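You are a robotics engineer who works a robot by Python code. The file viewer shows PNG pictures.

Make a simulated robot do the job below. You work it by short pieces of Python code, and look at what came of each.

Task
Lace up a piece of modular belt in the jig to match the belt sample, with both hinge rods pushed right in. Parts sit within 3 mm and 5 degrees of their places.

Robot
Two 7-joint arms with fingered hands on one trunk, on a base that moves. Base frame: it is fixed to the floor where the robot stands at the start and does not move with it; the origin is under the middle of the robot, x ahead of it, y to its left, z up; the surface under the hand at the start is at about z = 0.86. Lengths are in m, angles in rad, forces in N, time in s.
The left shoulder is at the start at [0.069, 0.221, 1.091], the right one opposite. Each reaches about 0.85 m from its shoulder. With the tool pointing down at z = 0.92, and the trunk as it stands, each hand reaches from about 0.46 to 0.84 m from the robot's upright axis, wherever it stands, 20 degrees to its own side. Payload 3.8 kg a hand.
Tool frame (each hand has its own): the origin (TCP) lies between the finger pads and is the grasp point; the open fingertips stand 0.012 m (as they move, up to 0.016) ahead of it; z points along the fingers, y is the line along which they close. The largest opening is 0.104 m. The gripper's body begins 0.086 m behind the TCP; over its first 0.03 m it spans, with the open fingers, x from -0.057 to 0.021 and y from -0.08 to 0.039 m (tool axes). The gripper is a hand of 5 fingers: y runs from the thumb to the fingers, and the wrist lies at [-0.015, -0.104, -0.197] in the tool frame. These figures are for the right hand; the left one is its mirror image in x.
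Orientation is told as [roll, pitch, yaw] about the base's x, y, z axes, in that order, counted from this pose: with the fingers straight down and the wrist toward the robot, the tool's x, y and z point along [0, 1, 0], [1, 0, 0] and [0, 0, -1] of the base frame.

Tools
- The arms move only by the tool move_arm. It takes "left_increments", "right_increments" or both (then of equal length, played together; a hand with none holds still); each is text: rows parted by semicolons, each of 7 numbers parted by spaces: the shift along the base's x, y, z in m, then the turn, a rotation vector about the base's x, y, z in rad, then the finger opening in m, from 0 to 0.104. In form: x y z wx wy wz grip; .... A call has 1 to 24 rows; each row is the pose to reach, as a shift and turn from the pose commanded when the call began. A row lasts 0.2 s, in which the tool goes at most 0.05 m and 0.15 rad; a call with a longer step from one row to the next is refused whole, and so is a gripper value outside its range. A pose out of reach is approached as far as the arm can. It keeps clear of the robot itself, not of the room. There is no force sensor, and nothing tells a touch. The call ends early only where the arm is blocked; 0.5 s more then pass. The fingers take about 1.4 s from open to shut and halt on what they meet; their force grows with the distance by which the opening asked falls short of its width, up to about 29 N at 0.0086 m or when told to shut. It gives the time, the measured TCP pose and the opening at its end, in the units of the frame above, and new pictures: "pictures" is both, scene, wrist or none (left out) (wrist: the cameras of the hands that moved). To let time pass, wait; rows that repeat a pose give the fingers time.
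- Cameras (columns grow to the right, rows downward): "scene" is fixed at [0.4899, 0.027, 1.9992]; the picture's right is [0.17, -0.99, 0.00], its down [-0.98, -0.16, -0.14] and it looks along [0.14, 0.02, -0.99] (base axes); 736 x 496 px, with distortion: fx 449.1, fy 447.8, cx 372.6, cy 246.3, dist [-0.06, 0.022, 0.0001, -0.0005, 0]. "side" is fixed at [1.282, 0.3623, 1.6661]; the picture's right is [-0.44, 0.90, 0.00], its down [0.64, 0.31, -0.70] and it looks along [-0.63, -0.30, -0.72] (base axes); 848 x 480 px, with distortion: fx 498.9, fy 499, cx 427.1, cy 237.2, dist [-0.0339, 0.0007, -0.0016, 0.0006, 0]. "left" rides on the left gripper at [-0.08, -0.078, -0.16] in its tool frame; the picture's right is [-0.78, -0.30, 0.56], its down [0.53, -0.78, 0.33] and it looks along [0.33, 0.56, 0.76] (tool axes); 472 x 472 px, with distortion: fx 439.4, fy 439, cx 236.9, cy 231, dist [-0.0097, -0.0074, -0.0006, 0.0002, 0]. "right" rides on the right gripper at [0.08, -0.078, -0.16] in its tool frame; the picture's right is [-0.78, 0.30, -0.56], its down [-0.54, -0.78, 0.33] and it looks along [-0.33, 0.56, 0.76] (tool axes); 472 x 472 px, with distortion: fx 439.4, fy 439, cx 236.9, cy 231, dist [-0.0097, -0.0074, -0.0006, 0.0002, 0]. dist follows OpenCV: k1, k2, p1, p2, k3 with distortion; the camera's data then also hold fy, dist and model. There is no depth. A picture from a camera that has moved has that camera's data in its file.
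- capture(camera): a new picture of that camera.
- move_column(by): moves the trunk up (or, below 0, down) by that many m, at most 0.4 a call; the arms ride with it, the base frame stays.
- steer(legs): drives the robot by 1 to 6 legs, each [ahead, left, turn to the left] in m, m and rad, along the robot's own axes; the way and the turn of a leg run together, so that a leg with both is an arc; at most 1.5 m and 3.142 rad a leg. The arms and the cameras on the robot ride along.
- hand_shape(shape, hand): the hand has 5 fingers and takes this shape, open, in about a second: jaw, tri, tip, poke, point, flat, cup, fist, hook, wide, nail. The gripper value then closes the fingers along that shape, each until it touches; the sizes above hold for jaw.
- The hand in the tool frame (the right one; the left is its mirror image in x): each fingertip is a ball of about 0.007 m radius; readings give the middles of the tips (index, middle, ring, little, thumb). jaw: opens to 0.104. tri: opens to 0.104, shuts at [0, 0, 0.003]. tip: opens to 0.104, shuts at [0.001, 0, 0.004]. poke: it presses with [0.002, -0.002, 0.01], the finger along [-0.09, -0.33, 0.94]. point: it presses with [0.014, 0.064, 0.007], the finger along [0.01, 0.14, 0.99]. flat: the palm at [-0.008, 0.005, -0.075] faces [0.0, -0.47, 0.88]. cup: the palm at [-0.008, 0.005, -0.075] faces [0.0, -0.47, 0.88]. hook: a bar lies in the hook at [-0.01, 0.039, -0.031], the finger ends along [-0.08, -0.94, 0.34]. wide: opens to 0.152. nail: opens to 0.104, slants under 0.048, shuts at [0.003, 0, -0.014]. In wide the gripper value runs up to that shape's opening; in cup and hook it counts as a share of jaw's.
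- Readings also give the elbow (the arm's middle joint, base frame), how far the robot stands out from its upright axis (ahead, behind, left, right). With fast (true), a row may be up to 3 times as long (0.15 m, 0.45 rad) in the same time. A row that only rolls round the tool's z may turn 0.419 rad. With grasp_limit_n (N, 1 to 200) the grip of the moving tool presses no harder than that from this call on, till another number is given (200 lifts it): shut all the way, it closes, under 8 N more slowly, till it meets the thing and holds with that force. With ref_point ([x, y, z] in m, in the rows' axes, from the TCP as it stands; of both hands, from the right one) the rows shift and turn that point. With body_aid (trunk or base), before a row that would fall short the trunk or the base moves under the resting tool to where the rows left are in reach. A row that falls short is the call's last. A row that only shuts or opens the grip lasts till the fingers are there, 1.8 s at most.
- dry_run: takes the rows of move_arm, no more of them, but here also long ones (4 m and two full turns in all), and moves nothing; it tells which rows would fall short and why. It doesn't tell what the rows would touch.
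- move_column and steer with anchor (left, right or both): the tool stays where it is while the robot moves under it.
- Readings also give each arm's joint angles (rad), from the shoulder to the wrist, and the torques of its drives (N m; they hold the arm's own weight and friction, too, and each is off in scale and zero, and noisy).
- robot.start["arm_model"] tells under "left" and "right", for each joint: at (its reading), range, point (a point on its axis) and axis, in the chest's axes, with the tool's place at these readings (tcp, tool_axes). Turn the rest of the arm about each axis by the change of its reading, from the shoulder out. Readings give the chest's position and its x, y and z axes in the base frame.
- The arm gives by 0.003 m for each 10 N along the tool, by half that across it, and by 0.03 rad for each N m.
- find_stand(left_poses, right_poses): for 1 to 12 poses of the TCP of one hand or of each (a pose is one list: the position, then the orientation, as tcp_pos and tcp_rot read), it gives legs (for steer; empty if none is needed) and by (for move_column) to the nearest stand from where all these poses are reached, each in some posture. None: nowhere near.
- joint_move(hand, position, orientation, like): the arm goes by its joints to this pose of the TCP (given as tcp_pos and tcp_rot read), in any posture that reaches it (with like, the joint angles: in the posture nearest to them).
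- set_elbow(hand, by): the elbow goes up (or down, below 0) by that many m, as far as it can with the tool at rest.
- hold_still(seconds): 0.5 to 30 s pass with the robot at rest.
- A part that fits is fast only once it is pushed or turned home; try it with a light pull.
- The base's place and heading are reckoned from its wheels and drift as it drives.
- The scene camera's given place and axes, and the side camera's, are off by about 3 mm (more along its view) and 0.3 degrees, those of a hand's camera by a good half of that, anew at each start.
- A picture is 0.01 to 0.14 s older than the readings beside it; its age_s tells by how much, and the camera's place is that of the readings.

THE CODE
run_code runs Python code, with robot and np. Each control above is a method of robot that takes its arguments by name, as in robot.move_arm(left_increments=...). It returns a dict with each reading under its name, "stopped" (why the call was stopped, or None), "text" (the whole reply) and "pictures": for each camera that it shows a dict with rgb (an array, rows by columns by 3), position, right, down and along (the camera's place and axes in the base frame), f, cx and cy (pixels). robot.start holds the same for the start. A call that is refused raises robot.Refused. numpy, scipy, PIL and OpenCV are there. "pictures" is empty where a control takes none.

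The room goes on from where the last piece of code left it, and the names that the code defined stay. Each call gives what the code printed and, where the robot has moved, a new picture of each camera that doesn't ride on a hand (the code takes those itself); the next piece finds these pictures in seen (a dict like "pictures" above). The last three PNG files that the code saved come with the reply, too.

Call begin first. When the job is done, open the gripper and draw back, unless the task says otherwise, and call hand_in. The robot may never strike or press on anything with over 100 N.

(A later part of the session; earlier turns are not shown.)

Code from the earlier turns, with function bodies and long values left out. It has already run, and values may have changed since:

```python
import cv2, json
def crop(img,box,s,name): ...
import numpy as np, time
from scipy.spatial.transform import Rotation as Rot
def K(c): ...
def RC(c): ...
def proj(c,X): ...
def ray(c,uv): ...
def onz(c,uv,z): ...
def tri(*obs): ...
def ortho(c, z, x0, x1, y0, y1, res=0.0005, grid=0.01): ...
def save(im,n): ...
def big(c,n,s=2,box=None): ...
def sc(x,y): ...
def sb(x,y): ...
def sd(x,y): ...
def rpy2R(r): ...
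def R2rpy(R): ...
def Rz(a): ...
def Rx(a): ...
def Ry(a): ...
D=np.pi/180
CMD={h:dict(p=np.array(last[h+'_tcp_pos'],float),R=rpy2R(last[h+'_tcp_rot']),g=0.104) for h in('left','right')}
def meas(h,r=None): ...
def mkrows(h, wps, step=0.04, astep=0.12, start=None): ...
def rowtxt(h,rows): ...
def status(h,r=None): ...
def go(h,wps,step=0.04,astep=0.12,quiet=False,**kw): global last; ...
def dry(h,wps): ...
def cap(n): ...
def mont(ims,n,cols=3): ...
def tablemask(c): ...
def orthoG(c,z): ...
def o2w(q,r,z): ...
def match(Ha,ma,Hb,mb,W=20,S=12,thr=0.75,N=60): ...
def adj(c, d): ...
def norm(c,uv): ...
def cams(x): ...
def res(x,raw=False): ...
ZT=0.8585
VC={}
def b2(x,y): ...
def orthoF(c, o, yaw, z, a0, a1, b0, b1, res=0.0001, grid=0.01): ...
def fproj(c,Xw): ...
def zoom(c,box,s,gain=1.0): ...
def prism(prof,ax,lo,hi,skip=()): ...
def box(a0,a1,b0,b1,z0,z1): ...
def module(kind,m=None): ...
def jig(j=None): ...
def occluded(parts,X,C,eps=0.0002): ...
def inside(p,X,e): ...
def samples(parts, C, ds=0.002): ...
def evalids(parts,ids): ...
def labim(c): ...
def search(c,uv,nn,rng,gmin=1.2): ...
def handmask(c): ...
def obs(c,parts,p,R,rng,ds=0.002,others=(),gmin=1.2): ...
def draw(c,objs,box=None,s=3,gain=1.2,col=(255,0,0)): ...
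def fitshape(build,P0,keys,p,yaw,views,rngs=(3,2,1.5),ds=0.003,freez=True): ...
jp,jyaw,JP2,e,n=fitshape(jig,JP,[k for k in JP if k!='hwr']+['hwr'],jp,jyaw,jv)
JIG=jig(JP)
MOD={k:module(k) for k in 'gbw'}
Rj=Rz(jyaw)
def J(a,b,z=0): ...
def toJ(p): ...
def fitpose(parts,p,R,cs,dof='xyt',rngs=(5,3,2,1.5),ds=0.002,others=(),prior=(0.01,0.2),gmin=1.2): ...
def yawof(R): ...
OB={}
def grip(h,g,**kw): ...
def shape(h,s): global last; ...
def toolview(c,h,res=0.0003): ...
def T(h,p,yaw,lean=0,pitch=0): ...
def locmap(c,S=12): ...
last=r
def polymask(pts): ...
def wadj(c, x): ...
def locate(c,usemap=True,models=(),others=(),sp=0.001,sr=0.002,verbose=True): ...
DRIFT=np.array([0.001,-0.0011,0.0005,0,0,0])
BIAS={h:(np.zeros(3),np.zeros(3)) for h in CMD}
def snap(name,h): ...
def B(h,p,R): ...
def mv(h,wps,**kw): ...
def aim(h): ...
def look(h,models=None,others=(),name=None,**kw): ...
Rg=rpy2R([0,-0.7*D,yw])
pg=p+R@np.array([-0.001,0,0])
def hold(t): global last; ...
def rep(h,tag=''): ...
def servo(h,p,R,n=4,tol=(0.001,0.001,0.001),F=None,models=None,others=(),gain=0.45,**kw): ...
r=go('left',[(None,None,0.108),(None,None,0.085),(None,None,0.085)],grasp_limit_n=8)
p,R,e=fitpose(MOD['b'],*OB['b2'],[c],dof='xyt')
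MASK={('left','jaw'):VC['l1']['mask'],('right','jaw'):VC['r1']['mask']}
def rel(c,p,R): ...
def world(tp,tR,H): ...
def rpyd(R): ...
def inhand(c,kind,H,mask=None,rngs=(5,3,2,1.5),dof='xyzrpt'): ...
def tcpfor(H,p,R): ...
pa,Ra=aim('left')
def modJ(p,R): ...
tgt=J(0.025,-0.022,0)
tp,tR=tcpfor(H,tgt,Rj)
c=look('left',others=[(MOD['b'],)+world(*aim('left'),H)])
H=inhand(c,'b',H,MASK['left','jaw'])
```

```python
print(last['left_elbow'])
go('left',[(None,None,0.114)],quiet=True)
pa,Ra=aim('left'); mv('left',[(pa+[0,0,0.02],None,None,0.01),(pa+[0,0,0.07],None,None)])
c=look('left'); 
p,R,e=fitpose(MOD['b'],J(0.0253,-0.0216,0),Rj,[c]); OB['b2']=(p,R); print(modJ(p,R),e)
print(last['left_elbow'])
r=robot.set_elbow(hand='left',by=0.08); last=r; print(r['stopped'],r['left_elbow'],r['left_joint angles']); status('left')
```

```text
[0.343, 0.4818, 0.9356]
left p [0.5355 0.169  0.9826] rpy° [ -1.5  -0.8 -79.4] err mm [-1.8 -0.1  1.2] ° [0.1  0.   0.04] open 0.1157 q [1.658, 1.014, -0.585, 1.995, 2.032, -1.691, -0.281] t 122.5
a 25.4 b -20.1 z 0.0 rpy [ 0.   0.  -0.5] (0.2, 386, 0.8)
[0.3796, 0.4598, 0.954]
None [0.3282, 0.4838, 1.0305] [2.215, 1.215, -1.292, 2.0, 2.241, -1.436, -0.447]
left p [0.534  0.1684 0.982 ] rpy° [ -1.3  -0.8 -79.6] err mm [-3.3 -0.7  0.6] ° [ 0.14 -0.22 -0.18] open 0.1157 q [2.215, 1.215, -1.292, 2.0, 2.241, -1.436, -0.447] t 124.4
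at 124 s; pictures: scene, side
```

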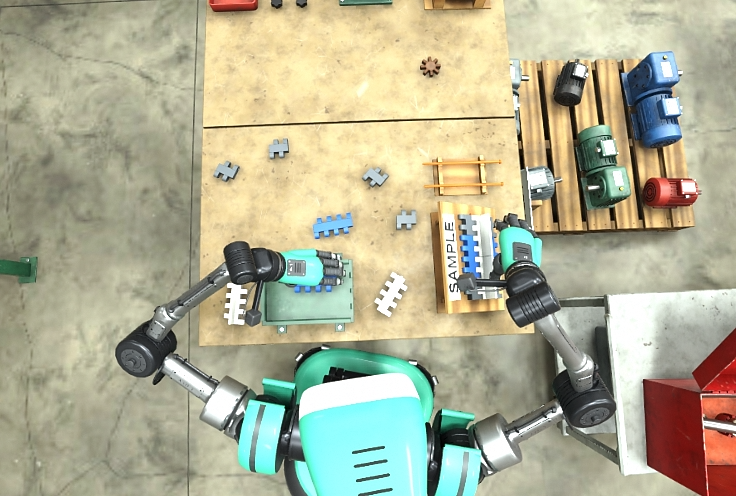

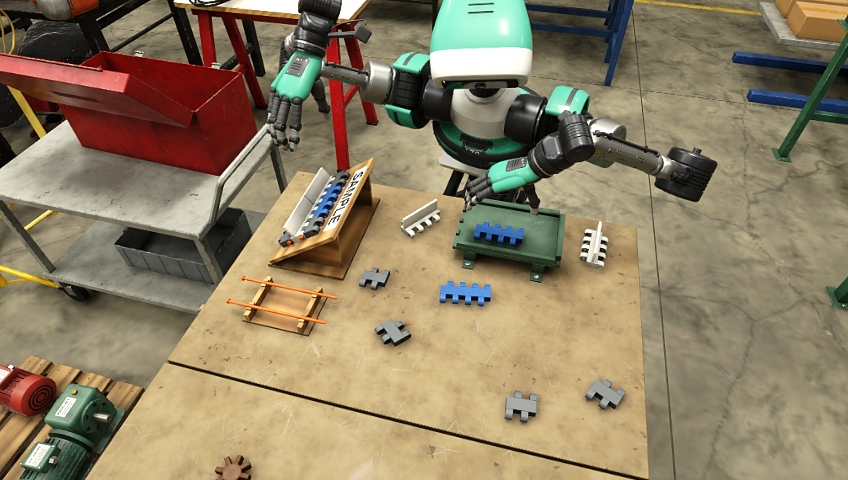

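```python
shape('left','poke'); print(last['left_fingertips'])
BALL={'left':np.array([-0.0022,0.003,0.0048]),'right':np.array([0.0022,0.003,0.0048])}
INJ=['b2']
def injig(): return [(MOD[k[0]],)+OB[k] for k in INJ]
def push(h,s,e,yaw=-90,z=0.0105,up=0.045,step=0.005,lean=0,pitch=0,back=0.003,chk=True,via=()):
    R=Rj@rpy2R([lean*D,pitch*D,yaw*D]); s=np.array(s)*1e-3; e=np.array(e)*1e-3
    def tp(ab,zz): return J(ab[0],ab[1],zz)-R@BALL[h]
    pa,Ra=aim(h); top=tp(s,up)
    wps=[]
    if pa[2]<top[2]-0.002: wps.append(([pa[0],pa[1],top[2]],None,None,0.02))
    mv(h,wps+[(top,R,None),(tp(s,0.025),None,None,0.012)],quiet=True)
    c=look(h,others=injig()); er=c['tp']-tp(s,0.025); BIAS[h]=(BIAS[h][0]-0.4*er,BIAS[h][1])
    mv(h,[(tp(s,z),None,None,0.008)]+[(tp(np.array(v)*1e-3,z),None,None,step) for v in via]+[(tp(e,z),None,None,step)],quiet=True)
    c=look(h,others=injig()); print(' ball at',np.round(toJ(c['tp']+c['tR']@BALL[h])*1000,1),'hover err',np.round(Rj.T@er*1000,1),'elbow',last[h+'_elbow'])
    s0=np.array(via[-1])*1e-3 if len(via) else s
    u=(e-s0)/np.linalg.norm(e-s0)
    mv(h,[(tp(e-u*back,z),None,None),(tp(e-u*back,up),None,None,0.015)],quiet=True)
    return c
def refit(k,guess=None,cs=None,show=False,rngs=(6,4,3,2,1.5),dof='xyt'):
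    p,R=OB[k]
    if guess is not None: p=J(guess[0]*1e-3,guess[1]*1e-3,0); R=Rj@Rz((guess[2] if len(guess)>2 else 0)*D)
    oth=[(JIG,jp,Rj)]+[(MOD[j[0]],)+OB[j] for j in INJ if j!=k]
    p,R,e=fitpose(MOD[k[0]],p,R,cs,others=oth,rngs=rngs,ds=0.0015,dof=dof); OB[k]=(p,R); print(k,modJ(p,R),e)
def show(c,n='a.png',s=2.5,box=None): save(draw(c,[(JIG,jp,Rj)]+injig(),box,s=s),n)
c=push('left',(25.5,44),(25.5,-39+50.5+7))
big(c,'b.png')
c=look('left',others=injig()); refit('b2',(25.4,-39),[c]); show(c)
```

```text
[[-0.0023, 0.0047, 0.0058], [0.0083, -0.0044, -0.0413], [0.025, -0.0078, -0.0511], [0.0395, -0.0093, -0.0554], [-0.0119, 0.0009, -0.0398]]
 ball at [24.6 18.3 11.7] hover err [-1.9 -0.7 -1.6] elbow [0.2817, 0.5056, 0.9988]
b2 a 25.8 b -37.8 z 0.0 rpy [ 0.    0.   -0.67] (0.21, 424, 0.83)
at 130 s; pictures: scene, side, b.png, a.png
```

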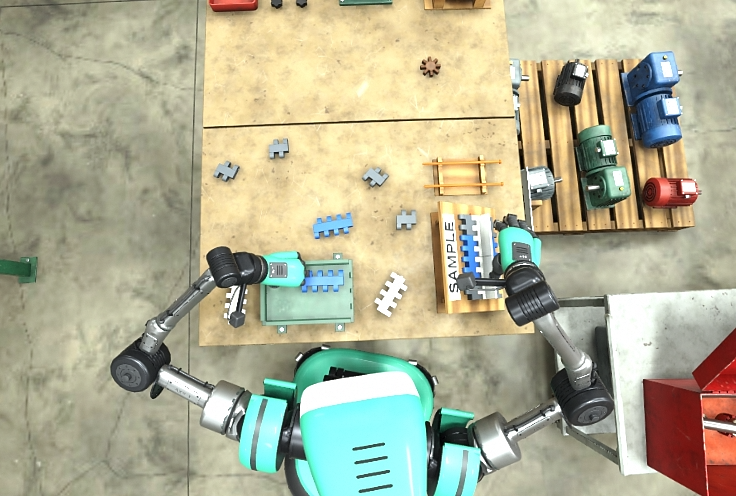

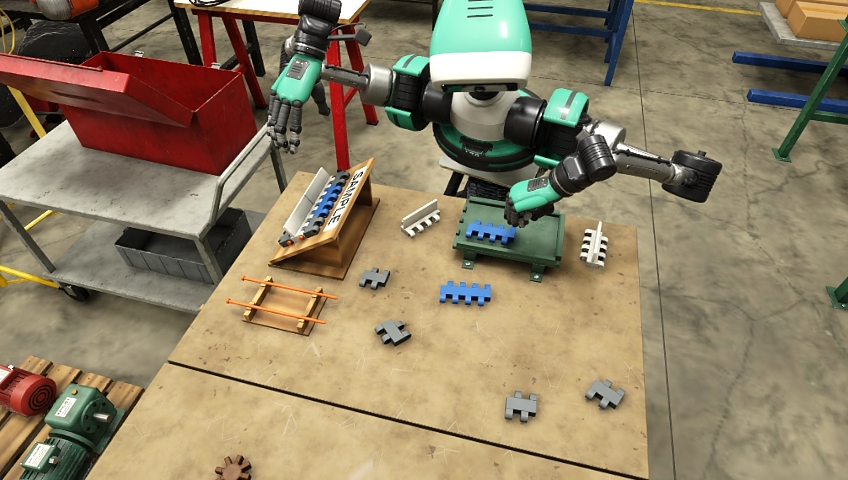

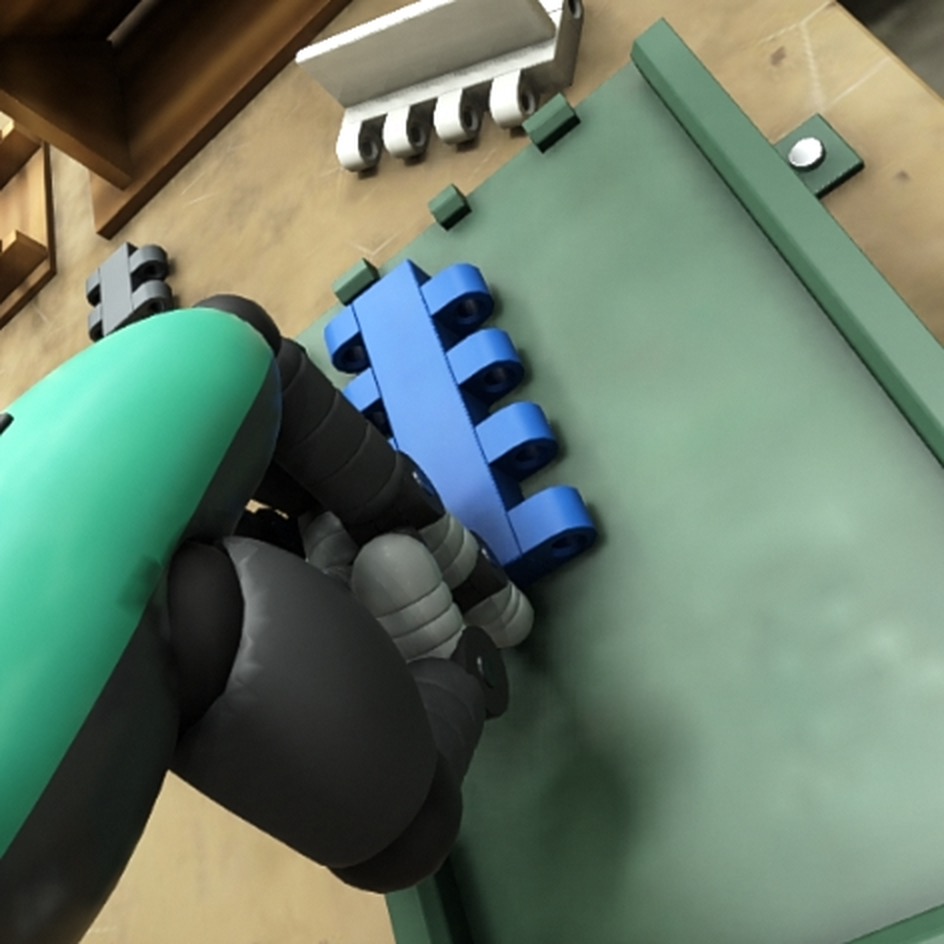

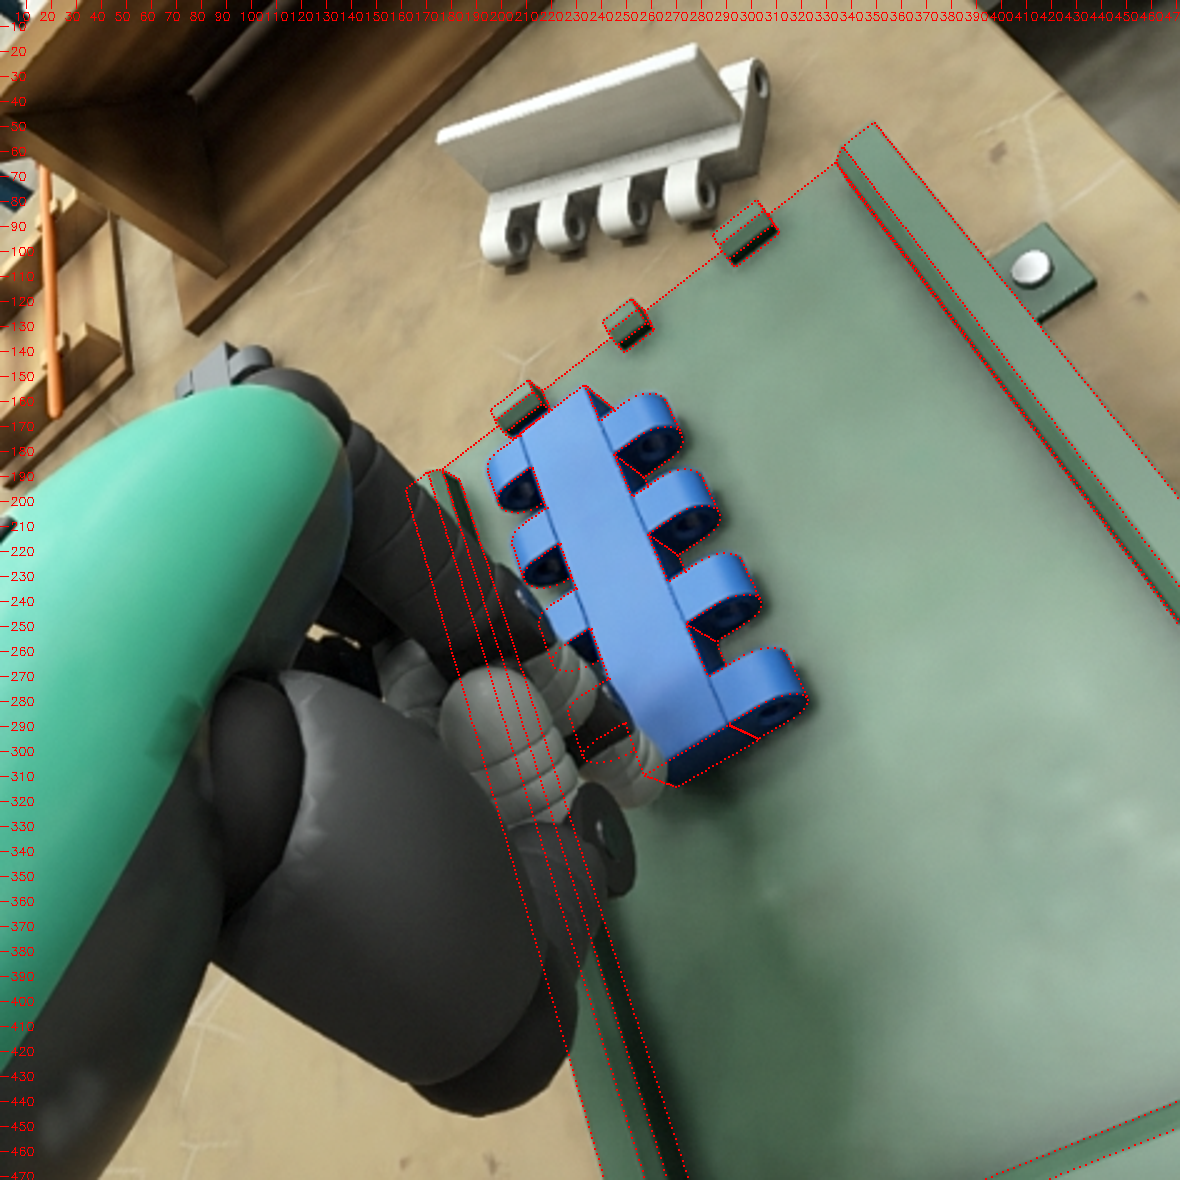

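```python
c=push('left',(-13,-44),(7.3,-44))
c=look('left',others=injig()); refit('b2',(39,-38),[c]); show(c)
pa,Ra=aim('left'); mv('left',[(pa+[0,0,0.04],None,None)])
shape('left','tip'); grip('left',0.050)
mv('left',[([0.68,0.30,0.98],rpy2R([0,0,-60*D]),None)])
c=snap('t','left')
def colormask(c):
    lab=cv2.cvtColor(c['rgb'],cv2.COLOR_RGB2Lab); m=~((lab[...,2]>140)&(lab[...,1]>120)&(lab[...,0]>70))
    m=cv2.morphologyEx(m.astype(np.uint8),cv2.MORPH_OPEN,np.ones((3,3),np.uint8)); n,l=cv2.connectedComponents(m); return l==l[330,20 if c['hand']=='left' else 452]
m=colormask(c); save(np.hstack([c['rgb'],np.dstack([m*255]*3).astype(np.uint8)]),'b.png'); mtip=m
```

```text
ball at [  5.6 -42.5   9.2] hover err [ 0.1 -2.5  0.6] elbow [0.3182, 0.4928, 1.0091]
b2 a 38.6 b -37.6 z 0.0 rpy [ 0.    0.   -0.06] (0.22, 305, 0.81)
left p [0.5247 0.1456 0.9889] rpy° [  0.1   0.3 -78.6] err mm [ 0.9 -1.1  0.6] ° [ 0.11  0.01 -0.03] open 0.0 q [2.21, 1.168, -1.241, 2.056, 2.194, -1.422, -0.332] t 135.5
left p [0.6805 0.3013 0.981 ] rpy° [  0.    0.4 -60.4] err mm [ 1.  -0.1  1.3] ° [ 0.11  0.2  -0.06] open 0.0496 q [2.143, 1.103, -1.293, 1.426, 2.004, -1.541, -0.614] t 139.7
at 140 s; pictures: scene, side, a.png, b.png
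```

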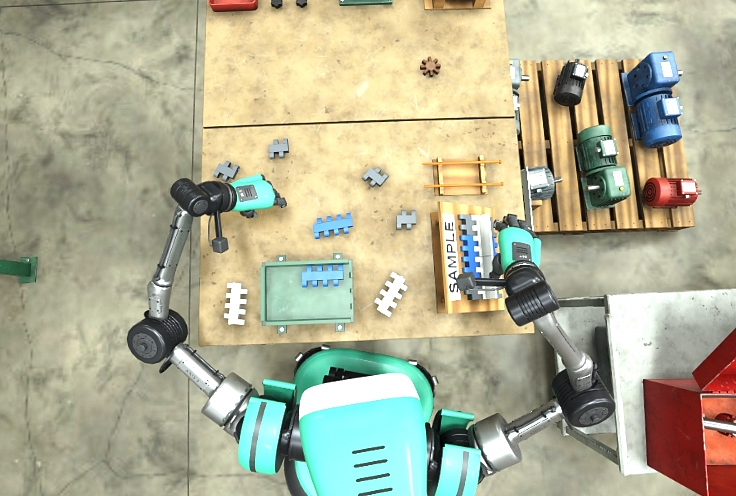

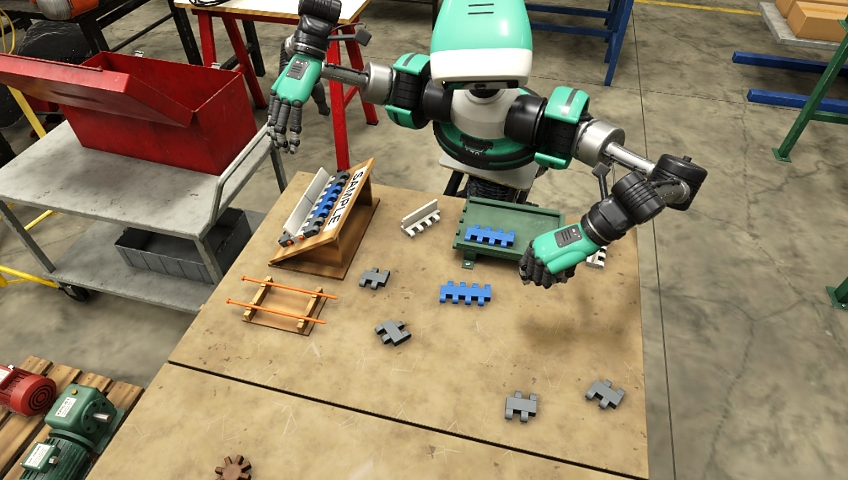

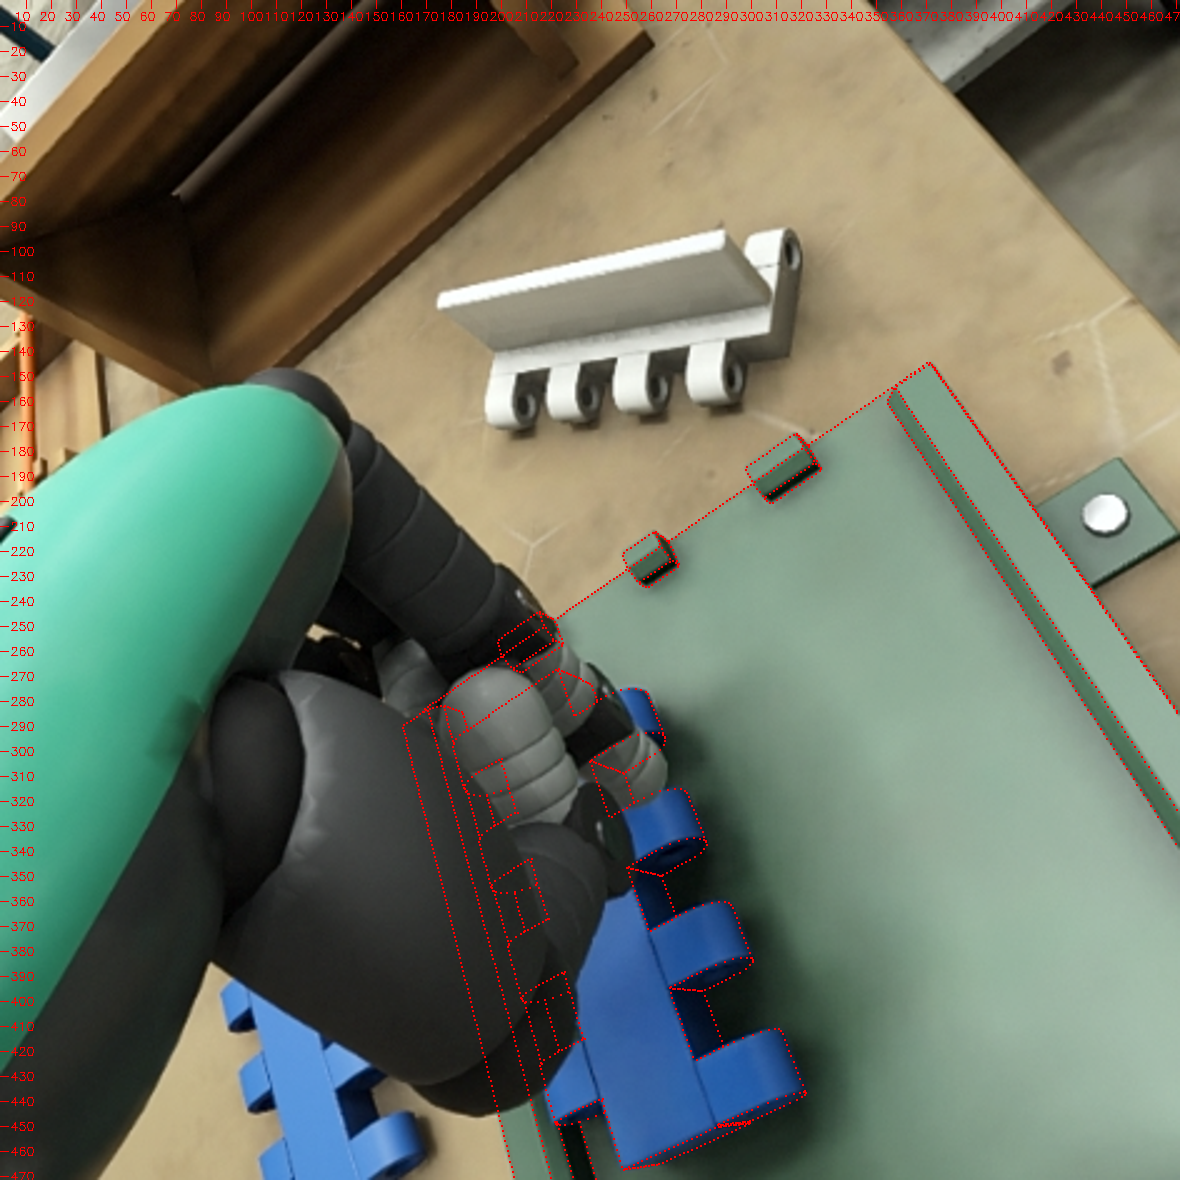

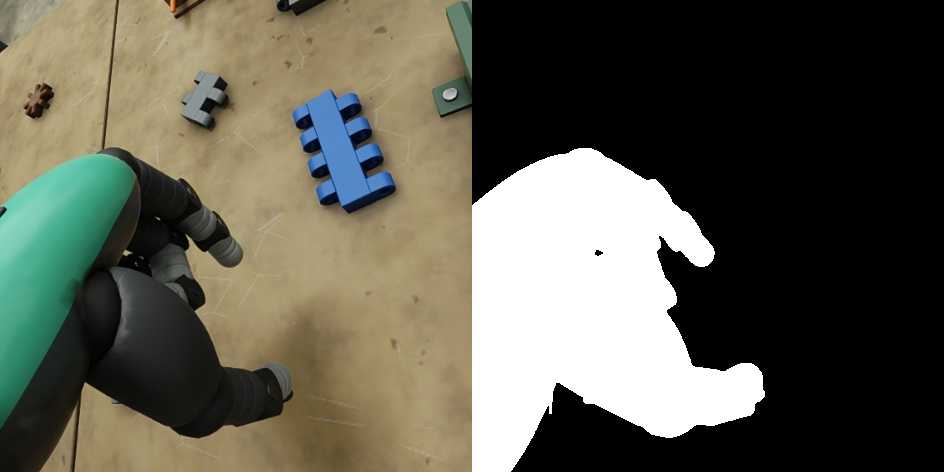

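```python
MASK['left','tip']=cv2.dilate(mtip.astype(np.uint8),np.ones((7,7),np.uint8))>0
def pickend(k,flip=False,lean=0,h='left',force=8):
    p,R=OB[k]; kind=k[0]
    yw=yawof(R)+(np.pi/2 if flip else -np.pi/2)
    Rg=rpy2R([lean*D,-0.7*D,yw])
    pg=np.array([p[0],p[1],ZT+0.0097])-Rg@np.array([0,0,0.0035])
    if kind=='b': pg+=Rg@np.array([-0.001,0,0])
    grip(h,0.066 if kind=='g' else 0.119)
    t=dry(h,[(pg+[0,0,0.07],Rg,None),(pg,Rg,None)]); assert t.startswith('every'),t
    mv(h,[(pg+[0,0,0.07],Rg,None)],quiet=True)
    mods=[(MOD[kind],)+OB[k]]
    c=servo(h,pg+[0,0,0.02],Rg,n=2,step=0.02,tol=(0.0015,0.002,0.0015),F=Rz(yw-np.pi/2),models=[])
    c=servo(h,pg,Rg,step=0.006,n=3,tol=(0.0015,0.0025,0.001),F=Rz(yw-np.pi/2),models=[])
    w=0.0502 if kind=='g' else 0.101
    r=go(h,[(None,None,w+0.007),(None,None,w-0.015),(None,None,w-0.015)],grasp_limit_n=force); print('elbow',r[h+'_elbow'])
    c=look(h,models=[]); c['mask']=MASK[h,'tip' if kind=='g' else 'jaw']
    p,R,e=fitpose(MOD[kind],*OB[k],[c],dof='xyt'); print('moved mm',np.round((p-OB[k][0])*1000,1),round((yawof(R)-yawof(OB[k][1]))/D,1),e)
    if flip: R=R@Rz(np.pi)
    H=rel(c,p,R)
    pa,Ra=aim(h)
    mv(h,[(pa+[0,0,0.015],None,None,0.005),(pa+[0,0,0.08],None,None)],quiet=True)
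    c=look(h,models=[]); H=inhand(c,kind,H,MASK[h,'tip' if kind=='g' else 'jaw'])
    save(draw(c,[(MOD[kind],)+world(c['tp'],c['tR'],H)],(120,170,400,450),s=4),'a.png')
    return H
H=pickend('g1',lean=22)
```

```text
servo left err mm [-0.5   1.03  0.9 ] ° [-0.34  0.   -0.09] corr [ 0.3  1.2 -0.4]
 servo left err mm [0.03 1.22 0.74] ° [-0.28 -0.01 -0.01] corr [ 0.2  0.1 -1.2]
left p [0.8667 0.336  0.8729] rpy° [ 22.   -0.3 -74.8] err mm [-0.6 -1.5  1.7] ° [0.1  0.09 0.21] open 0.0459 q [2.021, 0.634, -1.393, 0.571, 2.005, -1.299, -1.534] t 147.0
elbow [0.4588, 0.3691, 1.0071]
moved mm [ 0.1 -0.4  0. ] -0.6 (0.26, 140, 0.71)
inhand [-3.67 -0.27 14.42] world rpy [-0.01 -1.07 15.  ] (0.23, 240, 0.83)
at 149 s; pictures: scene, side, a.png
```

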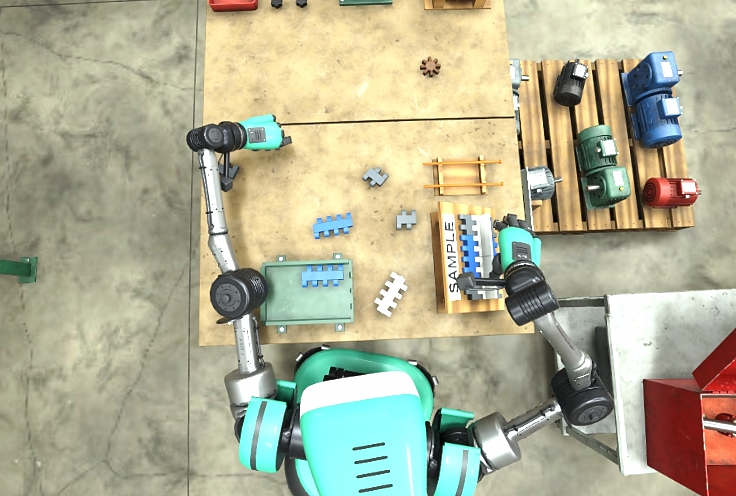

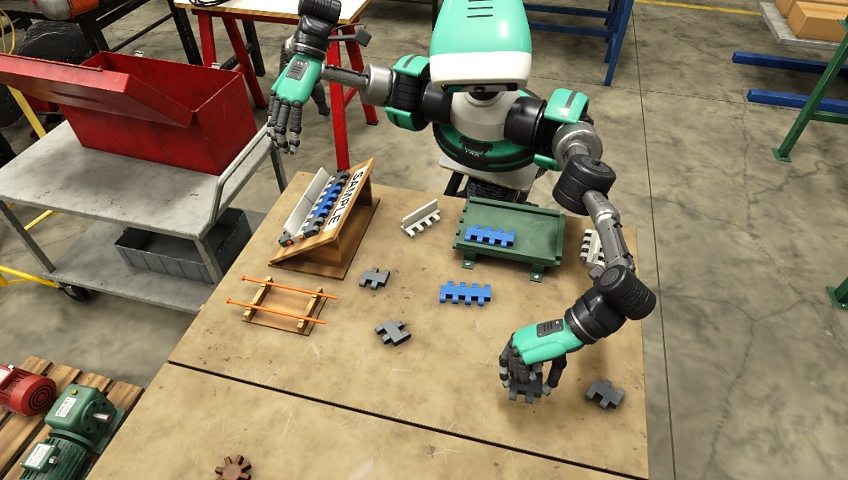

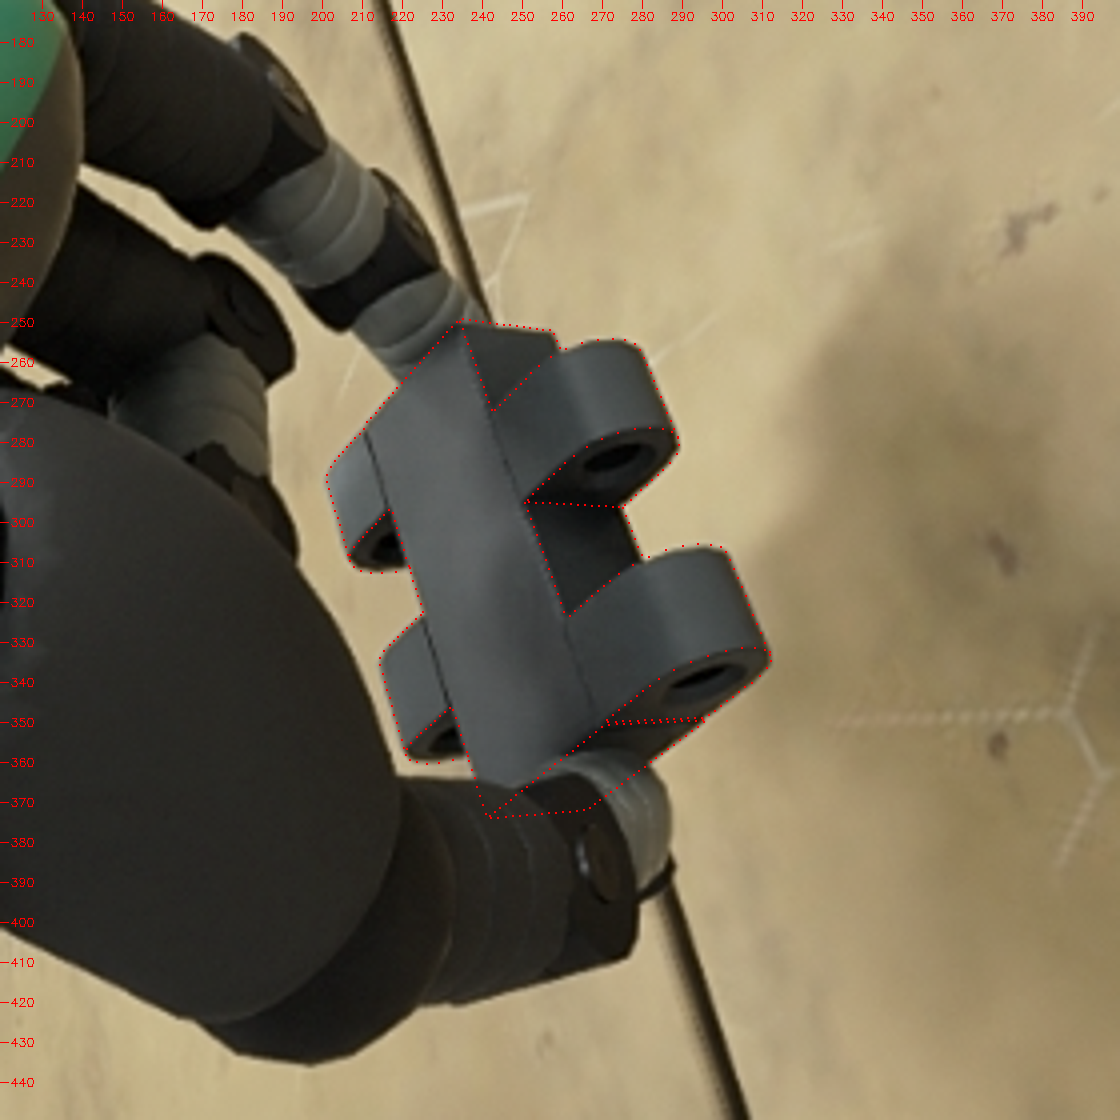

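```python
def placeend(k,H,a,b,z=0,h='left',rel_open=None,yawj=0,hover=0.055):
    kind=k[0]; M=MASK[h,'tip' if kind=='g' else 'jaw']
    tgt=J(a*1e-3,b*1e-3,z*1e-3); Rt=Rj@Rz(yawj*D)
    tp,tR=tcpfor(H,tgt,Rt)
    t=dry(h,[(tp+[0,0,hover],tR,None),(tp,tR,None)]); assert t.startswith('every'),t
    pa,Ra=aim(h)
    mv(h,[([pa[0],pa[1],max(pa[2],tp[2]+hover)],None,None),(tp+[0,0,hover],tR,None)],quiet=True)
    def chk(H):
        c=look(h,others=injig()+[(MOD[kind],)+world(*aim(h),H)]); H=inhand(c,kind,H,M); w=world(c['tp'],c['tR'],H); print('  ',modJ(*w),'elbow',last[h+'_elbow']); return c,H,w
    c,H,w=chk(H)
    tp,tR=tcpfor(H,tgt,Rt)
    for i in range(3):
        mv(h,[(tp+[0,0,0.018],tR,None,0.015)],quiet=True); c,H,w=chk(H); tp,tR=tcpfor(H,tgt,Rt)
        e=w[0]-tgt-[0,0,0.018]
        if np.abs(e).max()<0.0012: break
        BIAS[h]=(BIAS[h][0]-0.45*(c['tp']-aim(h)[0]),BIAS[h][1])
    mv(h,[(tp+[0,0,-0.0004],tR,None,0.004)],quiet=True); c,H,w=chk(H)
    big(c,'b.png')
    if toJ(w[0])[2]>z*1e-3+0.002: print('NOT DOWN'); return H
    go(h,[(None,None,rel_open or (0.057 if kind=='g' else 0.111))],quiet=True)
    pa,Ra=aim(h); mv(h,[(pa+[0,0,0.018],None,None,0.006),(pa+[0,0,0.06],None,None)],quiet=True)
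    OB[k]=(J(*toJ(w[0])[:2],0),Rz(yawof(w[1]))); INJ.append(k)
    c=look(h,others=injig()); c['mask']=M
    refit(k,cs=[c]); show(c)
    return H
H=placeend('g1',H,36.5,56)
```

```text
inhand [-4.2  -0.66 13.08] world rpy [ 0.13 -1.25 15.03] (0.23, 236, 0.83)
   a 380.3 b 75.2 z 33.1 rpy [ 0.13 -1.25  3.22] elbow [0.4731, 0.3196, 1.0496]
inhand [-2.11  0.15 13.38] world rpy [ 0.01 -1.17 15.07] (0.22, 239, 0.85)
   a 381.7 b 74.9 z -4.4 rpy [ 0.01 -1.17  3.27] elbow [0.4631, 0.3582, 1.023]
inhand [-4.53 -0.   12.73] world rpy [ 0.02 -1.31 15.09] (0.24, 228, 0.82)
   a 224.6 b 66.7 z 3.4 rpy [ 0.02 -1.31  3.29] elbow [0.3348, 0.4843, 0.9946]
inhand [-4.12 -0.74 13.46] world rpy [ 0.11 -0.88 15.02] (0.24, 231, 0.81)
   a 140.0 b 64.0 z 12.0 rpy [ 0.11 -0.88  3.21] elbow [0.2735, 0.507, 0.9941]
inhand [-2.23 -1.55 11.56] world rpy [ 3.25 -5.32 14.58] (0.3, 107, 0.69)
   a 96.7 b 60.4 z -1.3 rpy [ 3.25 -5.32  2.77] elbow [0.2375, 0.5133, 0.9929]
g1 a 95.8 b 60.0 z 0.0 rpy [ 0.    0.   -1.98] (0.16, 35, 0.8)
at 160 s; pictures: scene, side, b.png, a.png
```

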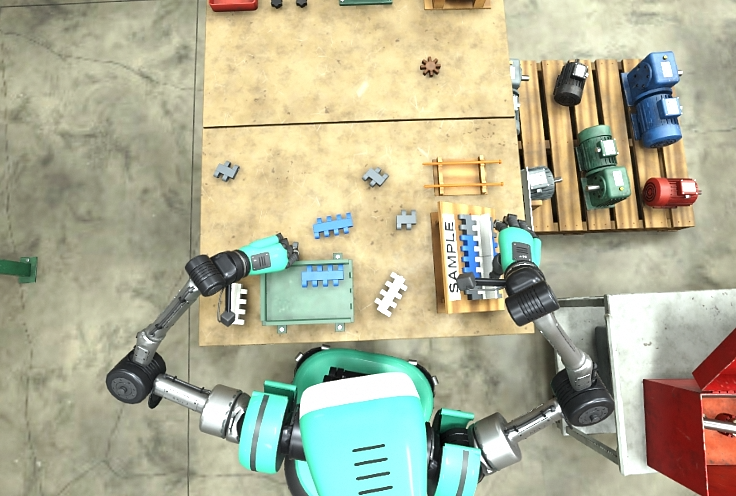

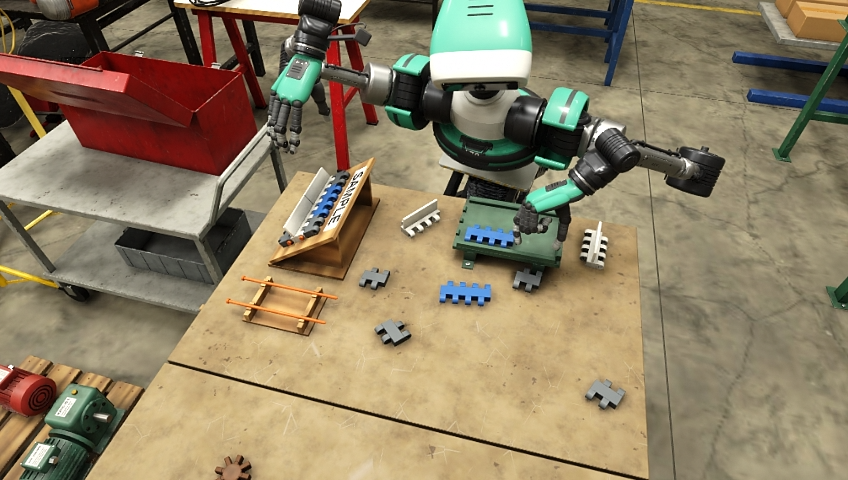

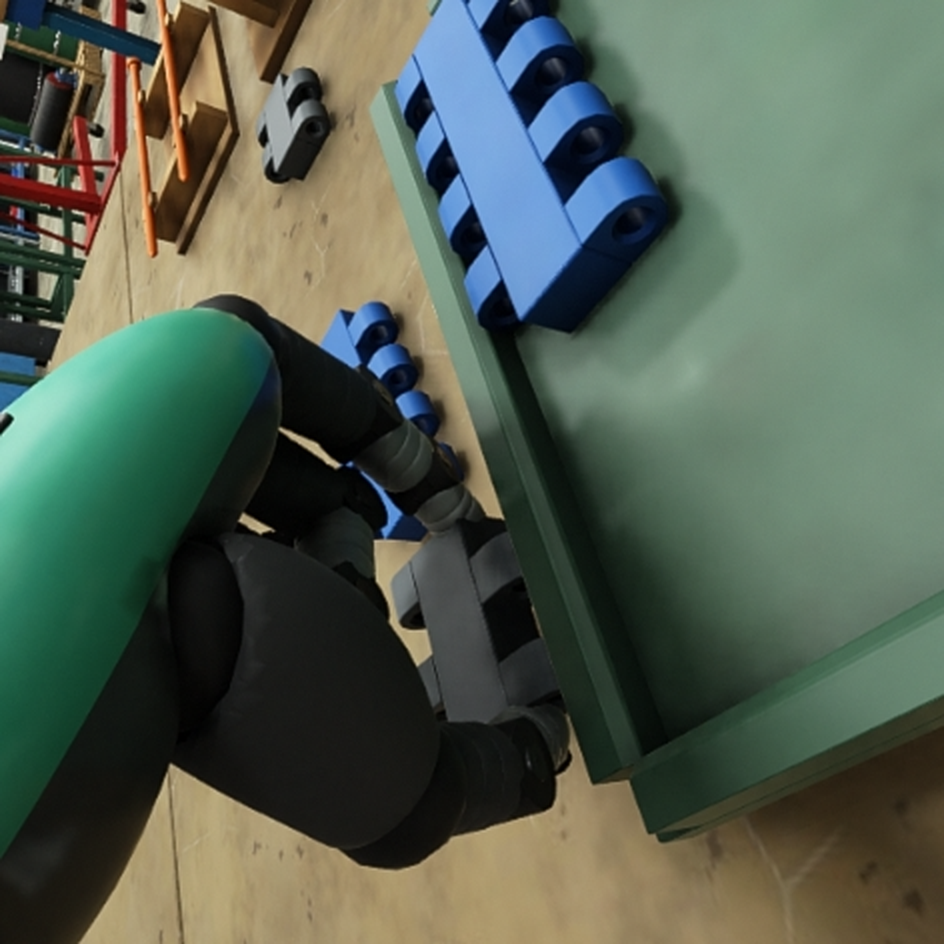

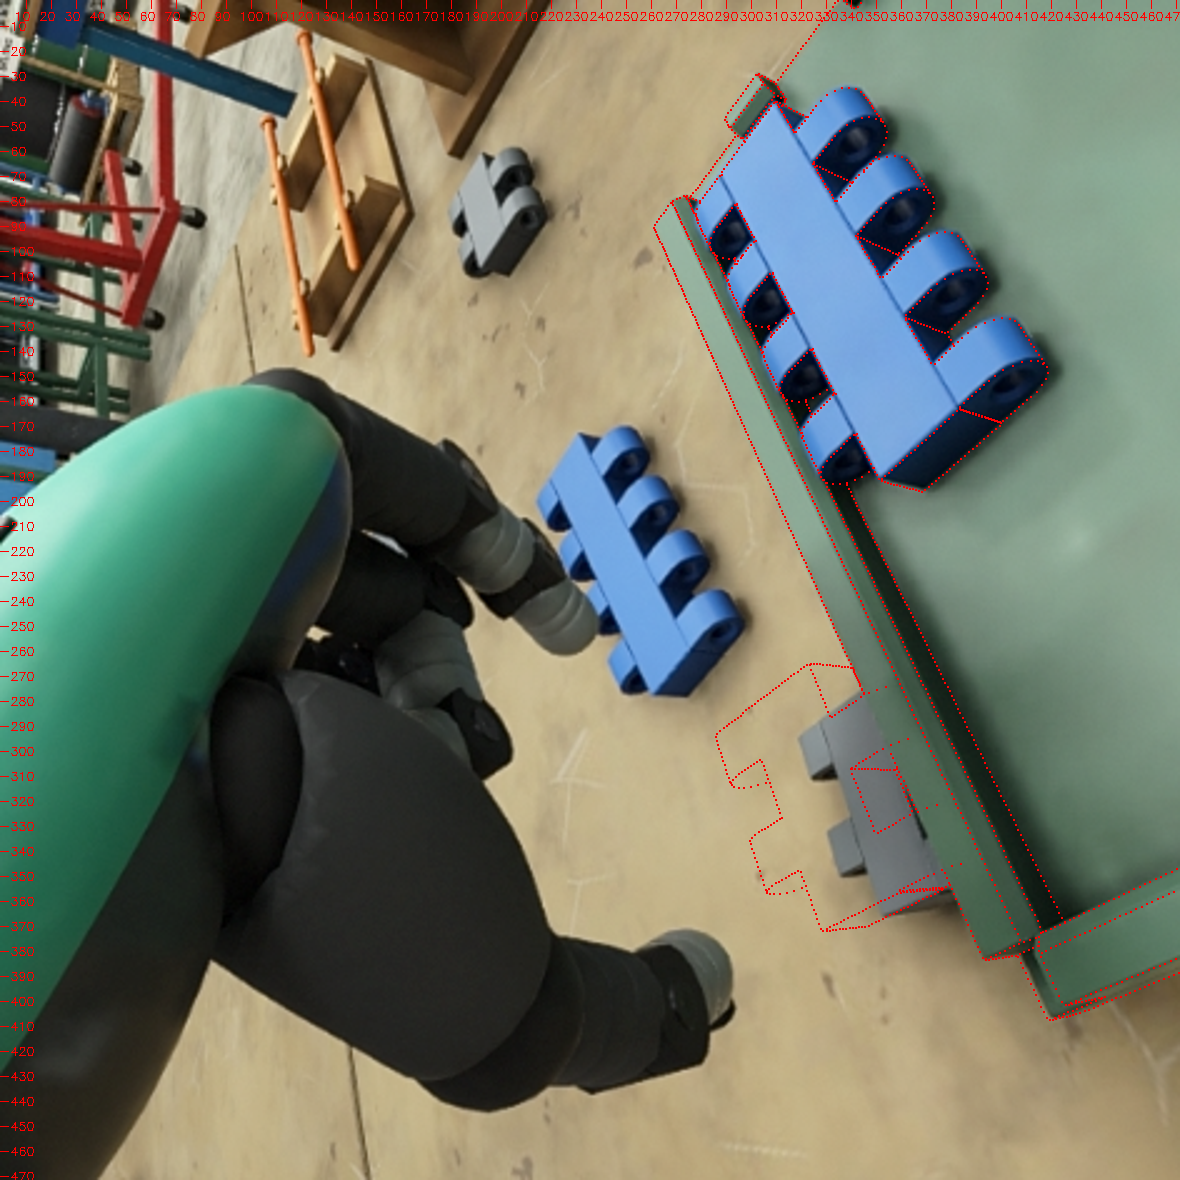

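```python
print(CMD['left']['p'],meas('left')[0],BIAS['left'])
def resync(h):
    p,R=meas(h); CMD[h]['p']=p; CMD[h]['R']=R; BIAS[h]=(-DRIFT[:3].copy(),np.zeros(3))
resync('left'); INJ.remove('g1')
def go(h,wps,step=0.04,astep=0.12,quiet=False,maxerr=0.008,**kw):
    global last
    rows=mkrows(h,wps,step,astep)
    while rows:
        ch,rows=rows[:24],rows[24:]
        r=robot.move_arm(**{h+'_increments':rowtxt(h,ch)},**kw); last=r
        CMD[h]=dict(p=ch[-1][0],R=ch[-1][1],g=ch[-1][2])
        p,R=meas(h); extra=r['text'].split('time:')[0].strip(); tail=[l for l in r['text'].split('\n') if ':' not in l or l.split(':')[0] not in robot.start]
        if extra or tail: print('NOTE',extra,tail)
        if r['stopped'] or 'short' in r['text'] or np.linalg.norm(p-CMD[h]['p'])>maxerr or np.linalg.norm(Rot.from_matrix(R@CMD[h]['R'].T).as_rotvec())>0.06:
            print('STOPPED/SHORT',r['stopped']); status(h); resync(h); raise RuntimeError('stopped')
    if not quiet: status(h)
    return last
mv('left',[([0.62,0.28,0.98],rpy2R([0,0,-40*D]),None)])
c=look('left',others=injig()); c['mask']=MASK['left','tip']
cs_,cd_=snap('s','scene'),snap('d','side')
p0=onz(cd_,[(528,277)],ZT+0.014)[0]; p0[2]=ZT+0.0004; print(toJ(p0))
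p,R,e=fitpose(MOD['g'],p0,Rj,[cd_],others=[(JIG,jp,Rj)],rngs=(4,3,2,1.5)); print(modJ(p,R),e)
OB['g1']=(p,R)
save(np.hstack([draw(c,[(JIG,jp,Rj),(MOD['g'],p,R)],s=2),draw(cd_,[(JIG,jp,Rj),(MOD['g'],p,R)],(470,210,588,328),s=8)]),'a.png')
```

```text
[0.2559 0.172  0.9914] [0.5873 0.2607 0.9706] (array([-0.2771, -0.0736,  0.019 ]), array([ 0.0042,  0.    , -0.0058]))
NOTE  ["left joints allow a turn about the tool's z of: [1.396, -2.967]"]
left p [0.6203 0.2818 0.9767] rpy° [  0.3  -0.2 -40.1] err mm [ 1.3  0.7 -2.8] ° [ 0.07 -0.36 -0.11] open 0.0568 q [2.004, 1.328, -1.096, 1.881, 1.826, -1.44, -0.077] t 162.0
[ 0.1025  0.0562 -0.0399]
a 103.8 b 55.3 z -39.9 rpy [ 0.    0.   -6.11] (0.15, 230, 0.81)
at 162 s; pictures: scene, side, a.png
```

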